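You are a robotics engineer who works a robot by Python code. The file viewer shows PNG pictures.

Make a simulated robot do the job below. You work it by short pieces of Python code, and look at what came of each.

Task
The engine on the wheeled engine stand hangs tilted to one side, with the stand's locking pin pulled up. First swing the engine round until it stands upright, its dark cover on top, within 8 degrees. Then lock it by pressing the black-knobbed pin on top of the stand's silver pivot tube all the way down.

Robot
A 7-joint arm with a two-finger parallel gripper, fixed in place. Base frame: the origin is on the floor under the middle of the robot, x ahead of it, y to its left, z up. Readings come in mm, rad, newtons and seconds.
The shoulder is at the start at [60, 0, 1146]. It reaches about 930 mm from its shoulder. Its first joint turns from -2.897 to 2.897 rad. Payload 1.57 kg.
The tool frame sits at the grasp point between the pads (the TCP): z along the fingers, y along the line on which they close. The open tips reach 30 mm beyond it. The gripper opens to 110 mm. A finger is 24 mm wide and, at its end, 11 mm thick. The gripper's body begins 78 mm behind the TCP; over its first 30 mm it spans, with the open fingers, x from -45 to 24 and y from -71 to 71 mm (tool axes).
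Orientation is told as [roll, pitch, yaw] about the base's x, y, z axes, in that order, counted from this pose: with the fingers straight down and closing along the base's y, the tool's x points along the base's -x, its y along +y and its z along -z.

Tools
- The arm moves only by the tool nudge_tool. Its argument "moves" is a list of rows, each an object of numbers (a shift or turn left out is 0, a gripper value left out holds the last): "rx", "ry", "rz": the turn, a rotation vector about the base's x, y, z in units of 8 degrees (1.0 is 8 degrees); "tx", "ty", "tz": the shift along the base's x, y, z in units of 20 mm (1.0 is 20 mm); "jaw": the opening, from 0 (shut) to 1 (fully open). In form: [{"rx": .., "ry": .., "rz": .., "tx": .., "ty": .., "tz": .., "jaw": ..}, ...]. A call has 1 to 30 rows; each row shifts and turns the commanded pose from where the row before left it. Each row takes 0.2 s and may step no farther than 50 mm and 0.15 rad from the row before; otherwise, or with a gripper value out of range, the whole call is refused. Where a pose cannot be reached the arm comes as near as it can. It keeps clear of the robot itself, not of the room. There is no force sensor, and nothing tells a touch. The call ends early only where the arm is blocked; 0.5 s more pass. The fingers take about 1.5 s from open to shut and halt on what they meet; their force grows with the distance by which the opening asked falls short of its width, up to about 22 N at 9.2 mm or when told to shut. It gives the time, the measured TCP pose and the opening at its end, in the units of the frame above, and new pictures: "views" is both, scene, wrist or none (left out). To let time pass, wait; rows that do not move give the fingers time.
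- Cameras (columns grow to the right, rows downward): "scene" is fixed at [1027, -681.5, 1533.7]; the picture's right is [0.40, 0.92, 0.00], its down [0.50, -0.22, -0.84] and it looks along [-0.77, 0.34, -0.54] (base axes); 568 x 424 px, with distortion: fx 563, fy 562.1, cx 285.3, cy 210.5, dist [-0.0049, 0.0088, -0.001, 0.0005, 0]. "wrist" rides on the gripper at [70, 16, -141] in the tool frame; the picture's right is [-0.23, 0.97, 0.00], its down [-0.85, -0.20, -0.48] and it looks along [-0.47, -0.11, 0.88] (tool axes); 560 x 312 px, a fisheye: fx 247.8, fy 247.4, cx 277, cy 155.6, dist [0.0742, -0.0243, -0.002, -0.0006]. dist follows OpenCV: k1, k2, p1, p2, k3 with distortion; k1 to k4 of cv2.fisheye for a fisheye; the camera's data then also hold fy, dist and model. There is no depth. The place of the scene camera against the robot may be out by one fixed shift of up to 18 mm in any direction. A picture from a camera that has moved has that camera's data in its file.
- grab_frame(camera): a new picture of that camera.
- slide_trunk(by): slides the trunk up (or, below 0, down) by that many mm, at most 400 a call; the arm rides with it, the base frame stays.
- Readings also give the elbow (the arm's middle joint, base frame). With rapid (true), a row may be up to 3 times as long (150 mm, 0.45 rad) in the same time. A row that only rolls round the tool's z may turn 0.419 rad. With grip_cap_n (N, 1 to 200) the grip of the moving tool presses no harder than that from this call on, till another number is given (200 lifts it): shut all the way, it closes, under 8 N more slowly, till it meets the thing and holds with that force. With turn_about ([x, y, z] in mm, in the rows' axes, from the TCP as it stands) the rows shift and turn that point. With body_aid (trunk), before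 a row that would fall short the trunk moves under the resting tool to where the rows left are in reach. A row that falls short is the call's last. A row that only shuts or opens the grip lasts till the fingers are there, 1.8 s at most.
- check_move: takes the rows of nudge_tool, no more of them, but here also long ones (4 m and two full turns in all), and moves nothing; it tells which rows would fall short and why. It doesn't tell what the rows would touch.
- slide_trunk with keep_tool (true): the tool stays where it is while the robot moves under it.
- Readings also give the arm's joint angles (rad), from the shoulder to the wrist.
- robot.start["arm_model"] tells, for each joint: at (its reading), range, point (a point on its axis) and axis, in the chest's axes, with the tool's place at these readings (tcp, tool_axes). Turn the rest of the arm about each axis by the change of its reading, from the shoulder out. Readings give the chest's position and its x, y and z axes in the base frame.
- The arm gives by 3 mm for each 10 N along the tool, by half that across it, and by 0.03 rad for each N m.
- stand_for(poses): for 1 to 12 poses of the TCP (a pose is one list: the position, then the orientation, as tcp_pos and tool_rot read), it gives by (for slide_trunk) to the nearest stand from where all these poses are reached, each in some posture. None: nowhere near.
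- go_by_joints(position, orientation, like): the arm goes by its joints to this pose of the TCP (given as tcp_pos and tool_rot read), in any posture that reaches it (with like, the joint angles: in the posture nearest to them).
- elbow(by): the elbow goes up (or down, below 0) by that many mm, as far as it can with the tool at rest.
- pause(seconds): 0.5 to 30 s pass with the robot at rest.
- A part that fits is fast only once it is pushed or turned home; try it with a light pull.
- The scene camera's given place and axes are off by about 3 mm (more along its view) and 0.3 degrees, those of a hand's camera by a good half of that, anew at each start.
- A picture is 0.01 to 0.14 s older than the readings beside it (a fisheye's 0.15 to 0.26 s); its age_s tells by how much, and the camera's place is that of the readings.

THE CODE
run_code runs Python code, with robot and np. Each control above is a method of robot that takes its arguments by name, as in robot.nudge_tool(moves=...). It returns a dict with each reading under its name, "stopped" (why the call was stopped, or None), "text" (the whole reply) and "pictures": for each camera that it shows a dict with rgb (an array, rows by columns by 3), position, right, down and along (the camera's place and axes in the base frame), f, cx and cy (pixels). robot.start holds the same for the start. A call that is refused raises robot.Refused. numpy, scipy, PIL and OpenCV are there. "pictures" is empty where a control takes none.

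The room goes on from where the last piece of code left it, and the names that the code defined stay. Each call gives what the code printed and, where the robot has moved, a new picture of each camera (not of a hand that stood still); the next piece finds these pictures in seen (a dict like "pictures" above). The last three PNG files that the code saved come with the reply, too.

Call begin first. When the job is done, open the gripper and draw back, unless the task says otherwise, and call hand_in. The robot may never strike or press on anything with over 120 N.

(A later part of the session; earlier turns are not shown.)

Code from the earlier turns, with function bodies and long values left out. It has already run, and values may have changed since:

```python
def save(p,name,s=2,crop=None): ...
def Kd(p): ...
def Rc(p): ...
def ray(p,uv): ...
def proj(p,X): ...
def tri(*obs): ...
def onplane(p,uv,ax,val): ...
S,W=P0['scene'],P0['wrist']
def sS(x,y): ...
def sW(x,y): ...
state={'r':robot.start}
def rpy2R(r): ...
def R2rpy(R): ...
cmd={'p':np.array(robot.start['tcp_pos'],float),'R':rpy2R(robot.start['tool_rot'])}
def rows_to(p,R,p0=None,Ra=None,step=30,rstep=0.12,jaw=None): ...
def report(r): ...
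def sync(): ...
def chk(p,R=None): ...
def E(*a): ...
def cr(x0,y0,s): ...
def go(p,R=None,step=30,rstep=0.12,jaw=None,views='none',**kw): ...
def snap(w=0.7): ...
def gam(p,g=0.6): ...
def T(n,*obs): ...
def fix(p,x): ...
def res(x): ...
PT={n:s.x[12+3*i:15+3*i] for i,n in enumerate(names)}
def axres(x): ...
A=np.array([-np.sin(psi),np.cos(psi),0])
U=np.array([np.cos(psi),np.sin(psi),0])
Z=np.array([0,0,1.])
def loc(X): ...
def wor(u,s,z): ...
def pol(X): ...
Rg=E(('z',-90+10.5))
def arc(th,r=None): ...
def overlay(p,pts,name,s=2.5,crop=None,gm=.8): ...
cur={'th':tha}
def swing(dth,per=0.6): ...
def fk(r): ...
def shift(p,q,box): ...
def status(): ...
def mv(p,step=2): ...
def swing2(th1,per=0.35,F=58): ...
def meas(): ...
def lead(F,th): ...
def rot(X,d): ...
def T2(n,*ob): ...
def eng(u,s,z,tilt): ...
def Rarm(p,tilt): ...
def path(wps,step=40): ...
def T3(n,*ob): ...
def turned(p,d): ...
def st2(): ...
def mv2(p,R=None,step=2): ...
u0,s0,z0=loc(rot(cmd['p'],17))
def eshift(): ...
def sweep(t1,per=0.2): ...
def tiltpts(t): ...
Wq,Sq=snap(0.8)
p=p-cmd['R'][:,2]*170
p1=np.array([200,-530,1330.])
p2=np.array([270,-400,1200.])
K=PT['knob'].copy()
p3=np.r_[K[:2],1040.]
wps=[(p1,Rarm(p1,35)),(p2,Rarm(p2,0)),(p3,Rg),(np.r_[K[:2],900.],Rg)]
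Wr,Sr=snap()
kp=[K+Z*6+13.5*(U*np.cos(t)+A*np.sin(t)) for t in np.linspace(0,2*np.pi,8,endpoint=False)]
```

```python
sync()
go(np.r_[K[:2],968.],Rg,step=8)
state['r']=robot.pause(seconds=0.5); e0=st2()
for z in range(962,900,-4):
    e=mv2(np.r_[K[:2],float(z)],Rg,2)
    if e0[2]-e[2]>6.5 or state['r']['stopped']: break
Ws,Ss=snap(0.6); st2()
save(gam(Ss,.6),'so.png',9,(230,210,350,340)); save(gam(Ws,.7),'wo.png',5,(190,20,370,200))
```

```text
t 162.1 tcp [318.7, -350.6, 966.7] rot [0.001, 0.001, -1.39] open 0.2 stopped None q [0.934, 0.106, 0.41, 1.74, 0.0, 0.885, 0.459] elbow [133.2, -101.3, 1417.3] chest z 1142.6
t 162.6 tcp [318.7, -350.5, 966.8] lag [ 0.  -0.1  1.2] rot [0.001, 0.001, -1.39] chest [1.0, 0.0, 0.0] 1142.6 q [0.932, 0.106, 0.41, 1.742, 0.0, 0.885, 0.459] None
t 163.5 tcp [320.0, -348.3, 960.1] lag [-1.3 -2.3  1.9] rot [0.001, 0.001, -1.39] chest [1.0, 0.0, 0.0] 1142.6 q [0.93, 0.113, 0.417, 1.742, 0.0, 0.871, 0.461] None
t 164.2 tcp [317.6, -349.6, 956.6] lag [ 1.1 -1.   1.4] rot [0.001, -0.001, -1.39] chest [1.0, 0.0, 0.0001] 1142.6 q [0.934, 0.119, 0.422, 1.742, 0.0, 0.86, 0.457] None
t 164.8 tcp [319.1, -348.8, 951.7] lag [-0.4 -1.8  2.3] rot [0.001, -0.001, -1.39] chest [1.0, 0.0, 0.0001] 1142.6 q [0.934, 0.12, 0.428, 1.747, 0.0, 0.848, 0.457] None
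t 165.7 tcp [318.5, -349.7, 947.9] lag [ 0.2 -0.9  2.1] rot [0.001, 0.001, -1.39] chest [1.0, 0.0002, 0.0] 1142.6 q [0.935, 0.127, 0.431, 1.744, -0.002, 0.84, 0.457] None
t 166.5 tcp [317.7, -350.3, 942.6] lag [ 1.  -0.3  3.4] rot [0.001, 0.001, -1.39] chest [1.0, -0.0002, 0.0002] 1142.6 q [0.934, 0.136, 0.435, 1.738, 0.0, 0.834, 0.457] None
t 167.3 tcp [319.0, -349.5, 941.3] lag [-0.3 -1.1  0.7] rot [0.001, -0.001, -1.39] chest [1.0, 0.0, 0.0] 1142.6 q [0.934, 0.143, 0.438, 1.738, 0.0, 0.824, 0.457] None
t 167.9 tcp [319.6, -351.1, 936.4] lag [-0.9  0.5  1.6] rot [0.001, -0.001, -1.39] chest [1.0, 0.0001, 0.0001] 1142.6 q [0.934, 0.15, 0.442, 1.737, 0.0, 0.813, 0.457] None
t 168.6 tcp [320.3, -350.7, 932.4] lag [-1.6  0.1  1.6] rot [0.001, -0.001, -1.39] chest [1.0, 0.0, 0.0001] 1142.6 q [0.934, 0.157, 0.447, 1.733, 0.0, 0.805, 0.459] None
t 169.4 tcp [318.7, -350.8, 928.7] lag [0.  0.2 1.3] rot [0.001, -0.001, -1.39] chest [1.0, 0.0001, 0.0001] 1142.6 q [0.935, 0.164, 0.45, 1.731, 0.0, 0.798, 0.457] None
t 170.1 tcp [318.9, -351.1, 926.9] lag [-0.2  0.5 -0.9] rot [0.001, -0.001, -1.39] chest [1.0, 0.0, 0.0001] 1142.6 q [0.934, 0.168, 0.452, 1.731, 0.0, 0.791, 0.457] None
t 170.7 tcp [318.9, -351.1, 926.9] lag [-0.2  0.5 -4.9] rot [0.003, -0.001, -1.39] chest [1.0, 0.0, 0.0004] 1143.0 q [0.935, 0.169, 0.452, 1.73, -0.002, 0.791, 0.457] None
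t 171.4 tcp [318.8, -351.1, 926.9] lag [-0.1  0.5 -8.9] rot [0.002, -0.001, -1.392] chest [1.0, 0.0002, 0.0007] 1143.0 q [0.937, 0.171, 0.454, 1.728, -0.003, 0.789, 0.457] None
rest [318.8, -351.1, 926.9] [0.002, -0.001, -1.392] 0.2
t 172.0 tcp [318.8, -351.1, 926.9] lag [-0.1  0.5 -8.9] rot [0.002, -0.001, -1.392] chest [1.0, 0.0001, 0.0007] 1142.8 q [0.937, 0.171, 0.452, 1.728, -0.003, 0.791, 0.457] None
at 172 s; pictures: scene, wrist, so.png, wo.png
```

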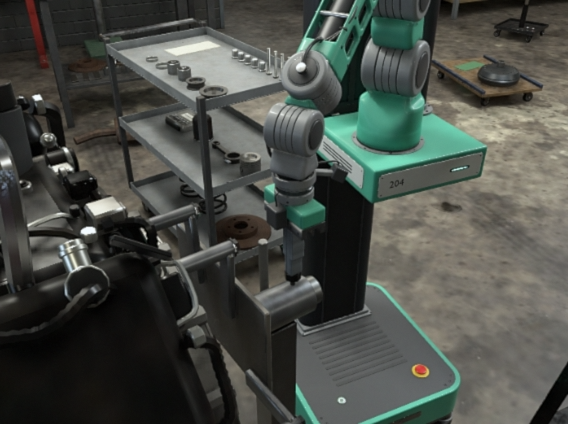

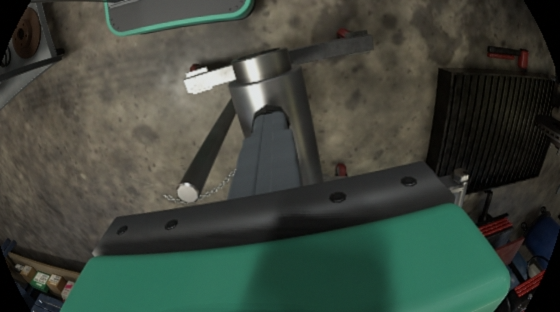

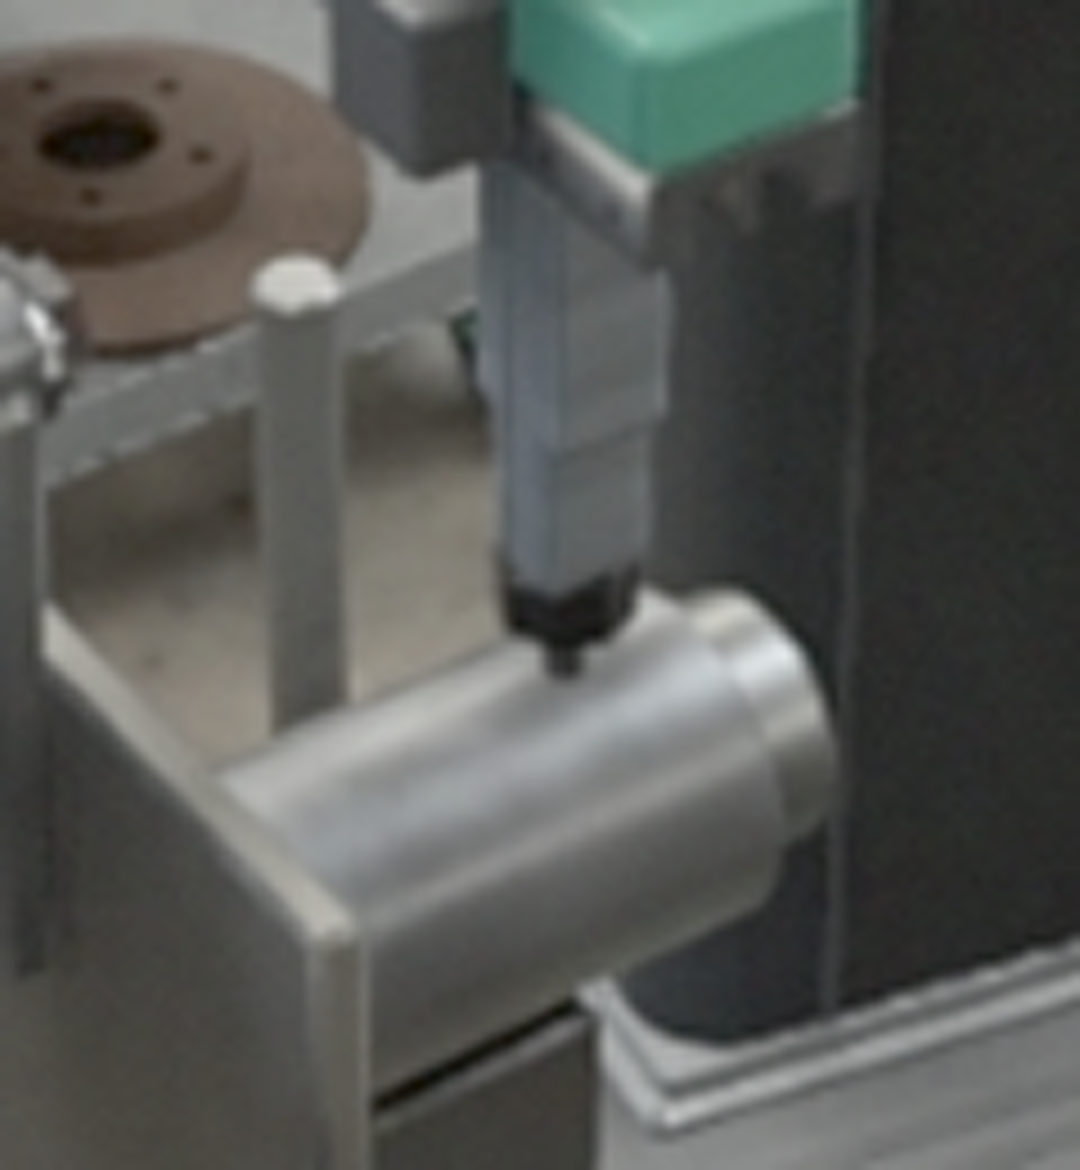

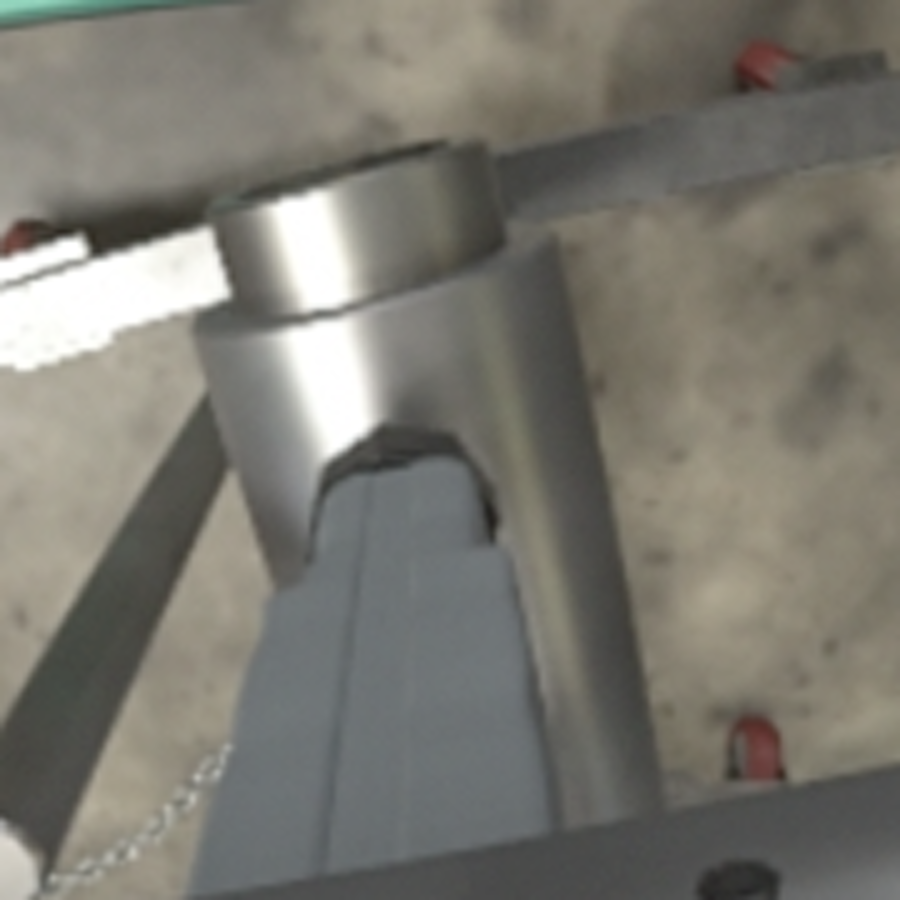

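```python
mv2(np.r_[K[:2],935.],Rg,3)
go(np.r_[K[:2],1040.],Rg,step=15)
Wt,St=snap(2.0)
kp2=[q-30*Z for q in kp]
overlay(St,kp+kp2,'si.png',9,(230,210,350,340),gm=.6)
overlay(Wt,kp2+tiltpts(0),'wi.png',gm=.7)
```

```text
t 173.6 tcp [318.8, -349.6, 932.9] lag [-0.1 -1.   2.1] rot [-0.002, 0.001, -1.392] chest [1.0, -0.0001, 0.0] 1142.8 q [0.934, 0.154, 0.447, 1.737, 0.0, 0.806, 0.459] None
t 175.5 tcp [319.1, -350.3, 1038.2] rot [-0.002, 0.001, -1.392] open 0.2 stopped None q [0.934, 0.028, 0.34, 1.717, 0.0, 1.056, 0.459] elbow [117.8, -75.0, 1432.1] chest z 1141.5
rest [319.2, -350.4, 1037.9] [-0.002, 0.002, -1.392] 0.2
at 177 s; pictures: scene, wrist, si.png, wi.png
```

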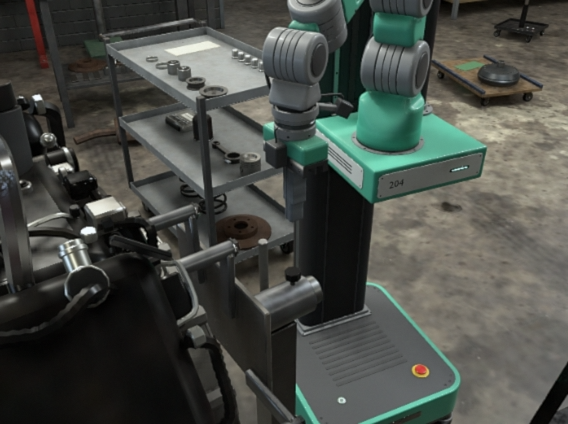

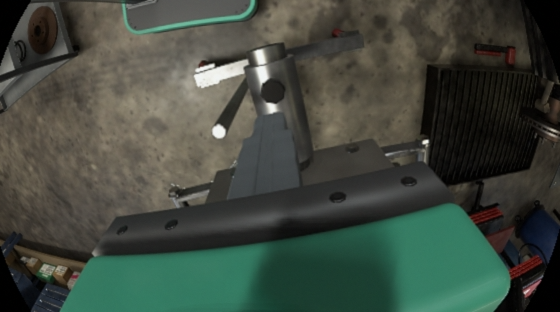

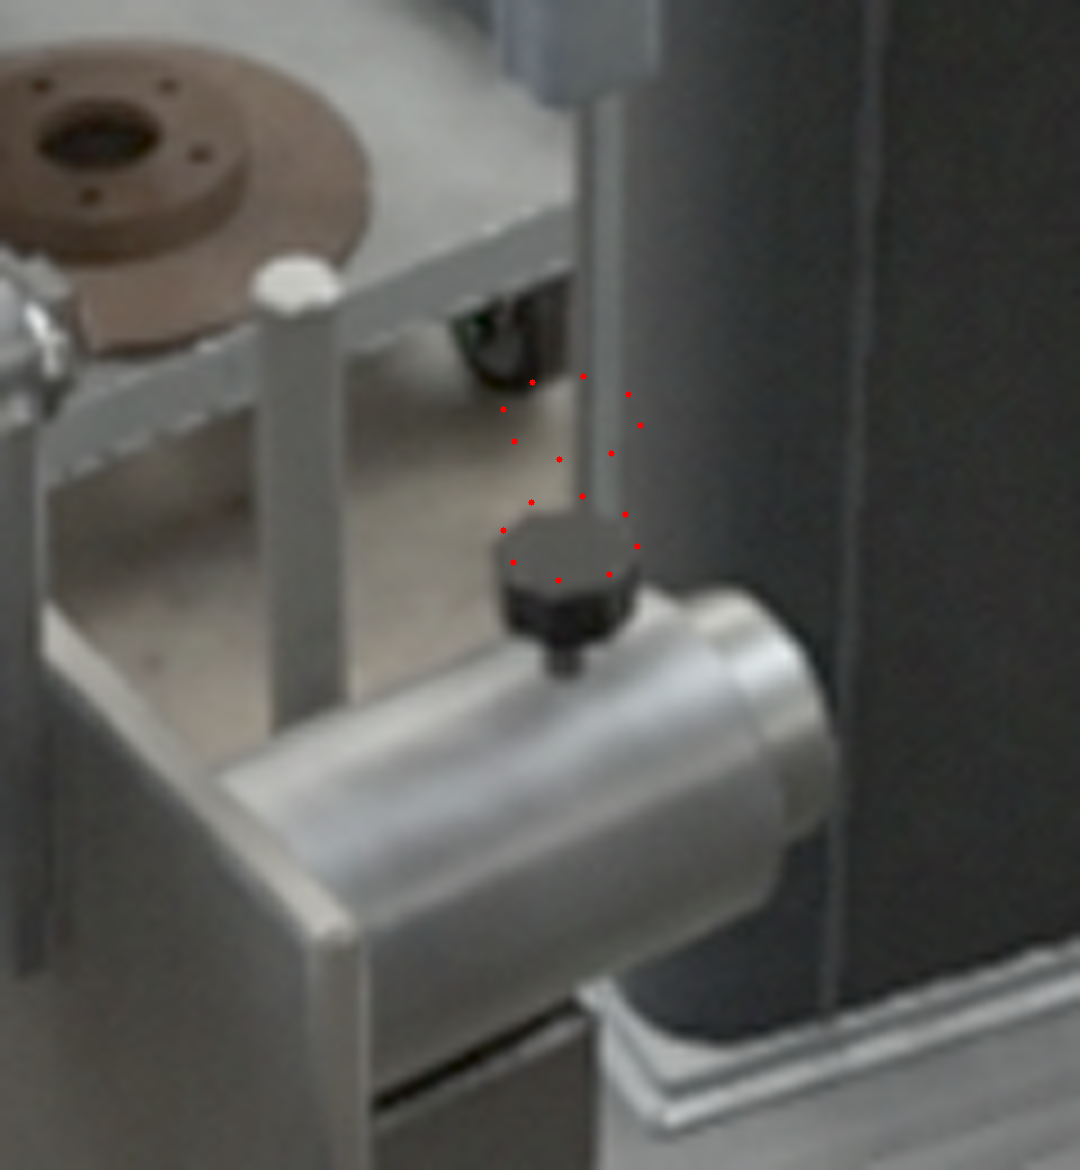

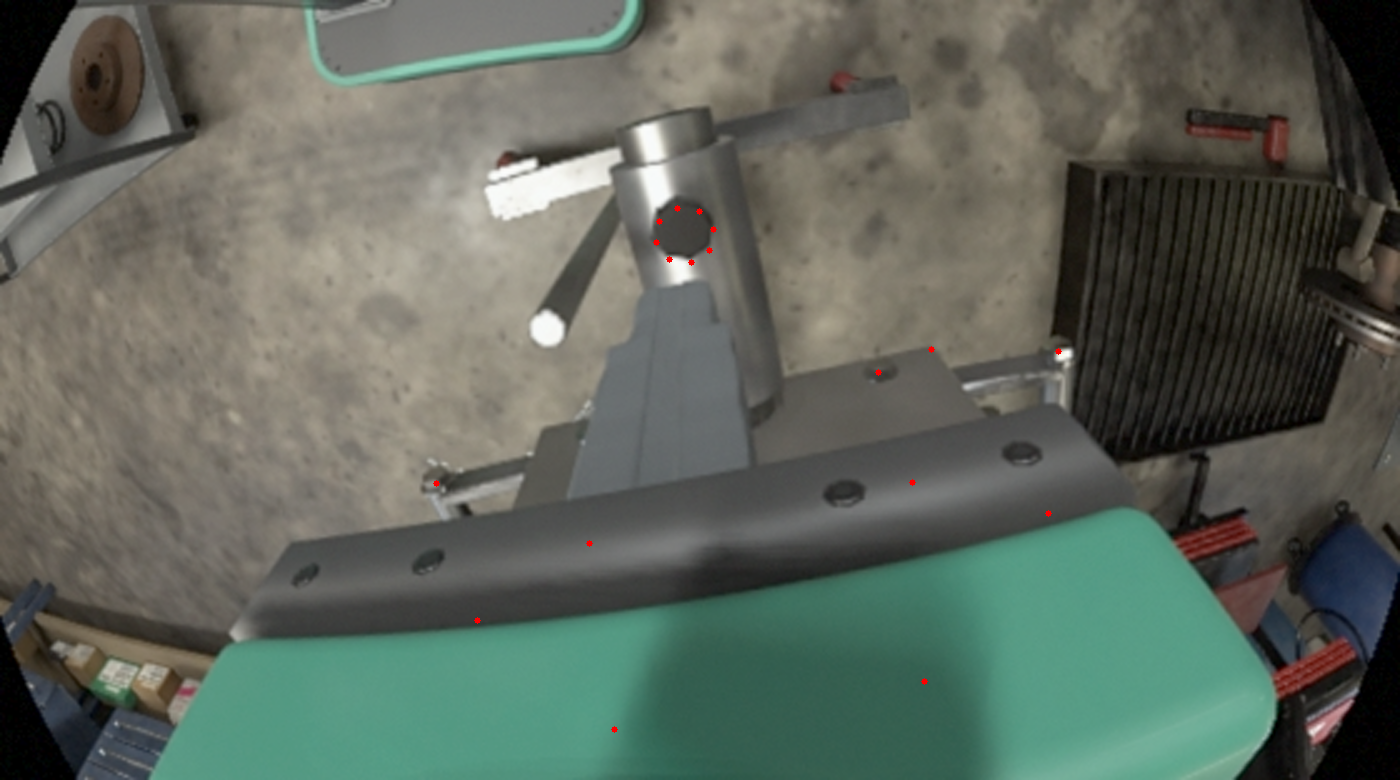

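```python
go([290,-350,1200],Rg,jaw=1.0)
pf=np.array([240,-470,1300.])
print(robot.check_move(moves=path([(np.array([250,-410,1240.]),Rarm([250,-410],0)),(pf,Rarm(pf,45))]))['text'])
go([250,-410,1240.],Rarm([250,-410],0)); go(pf,Rarm(pf,45))
Wz,Sz=snap(2.0)
print('engine since the press',shift(Sr,Sz,(20,200,200,410)),'knob',shift(St,Sz,(280,262,325,310)),'stand since start',shift(S,Sz,(300,285,325,320)),shift(S,Sz,(252,235,275,280)))
save(gam(Wz,.6)[::-1,::-1].copy(),'wz.png',2.5); overlay(Sz,tiltpts(0),'si.png',2.5,gm=.7)
```

```text
t 179.1 tcp [291.4, -350.7, 1196.6] rot [-0.002, 0.001, -1.394] open 110.1 stopped None q [0.988, -0.056, 0.18, 1.574, -0.007, 1.443, 0.41] elbow [88.2, -39.0, 1449.3] chest z 1141.5
every row is in reach
t 180.3 tcp [250.7, -407.6, 1235.3] rot [0.001, 0.002, -1.138] open 110.1 stopped None q [1.154, 0.089, 0.108, 1.384, -0.103, 1.564, 0.089] elbow [92.4, -75.5, 1443.6] chest z 1141.5
t 182.2 tcp [241.1, -469.1, 1296.7] rot [0.0, -0.782, -1.208] open 110.1 stopped None q [1.204, -0.354, 0.213, 1.758, 0.0, 0.742, 0.002] elbow [48.2, 38.0, 1451.3] chest z 1141.5
rest [241.1, -468.9, 1296.6] [0.003, -0.781, -1.206] 110.1
engine since the press (array([0.  , 0.02], dtype=float32), 0.999) knob (array([-0.  ,  0.01], dtype=float32), 1.0) stand since start (array([-0.06, -0.08], dtype=float32), 0.989) (array([-0.03,  0.18], dtype=float32), 0.993)
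at 184 s; pictures: scene, wrist, wz.png, si.png
```

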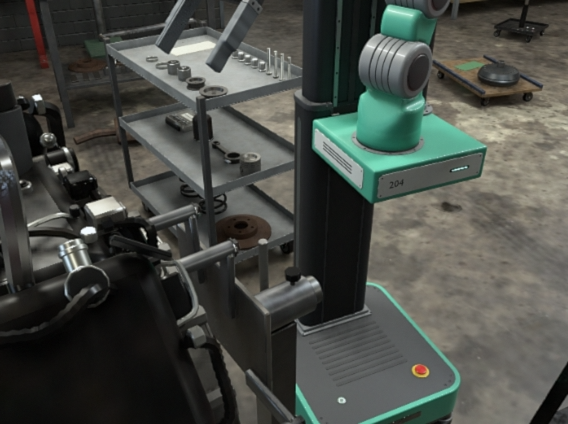

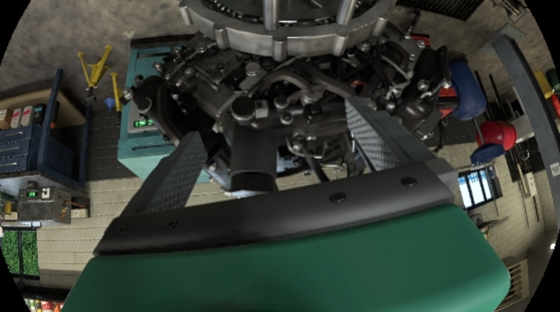

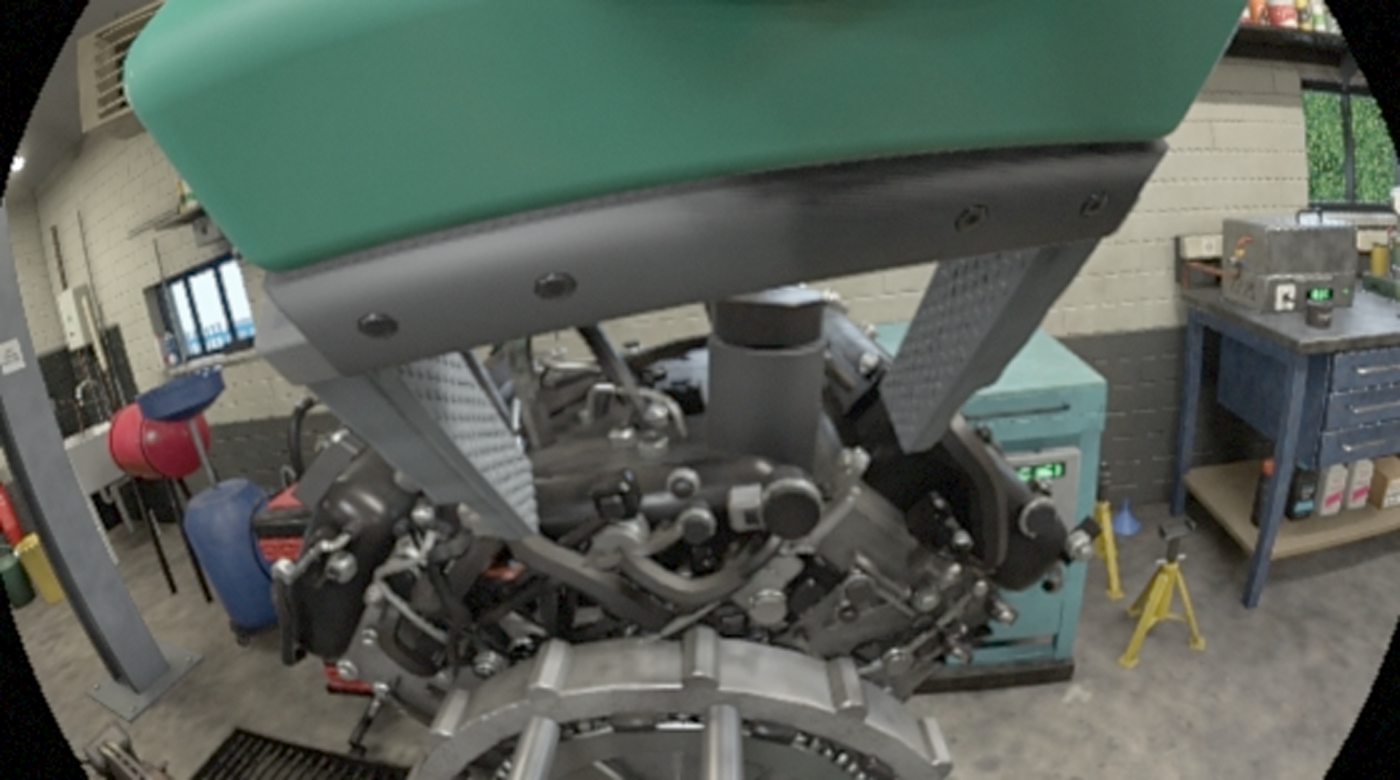

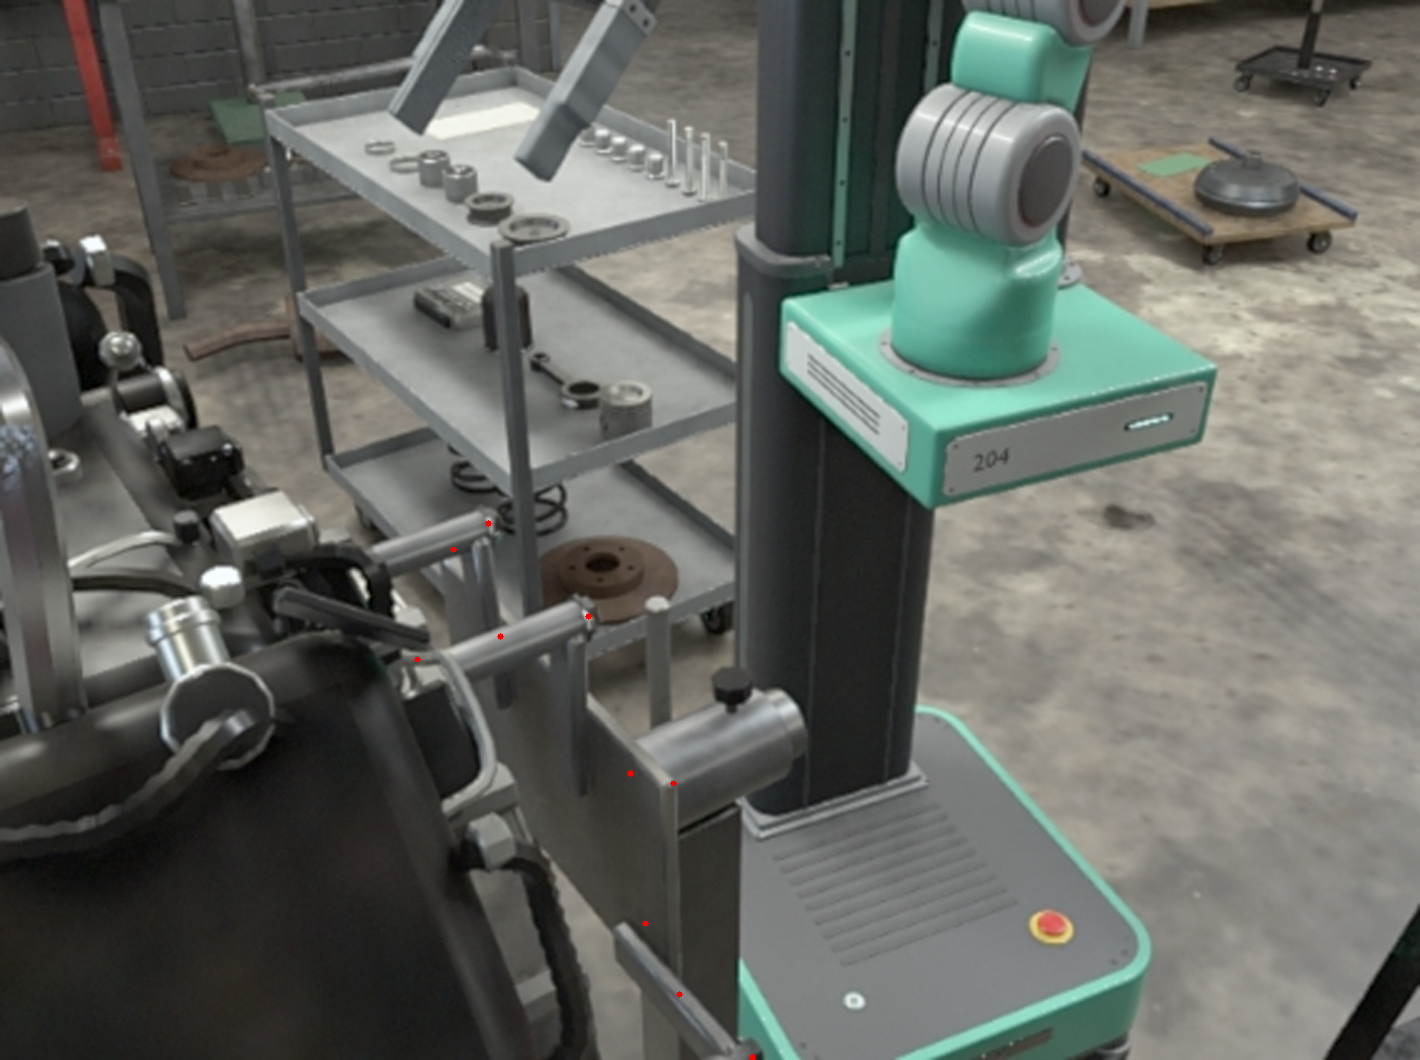

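Request:
hand_in()

```text
Handed in.
```

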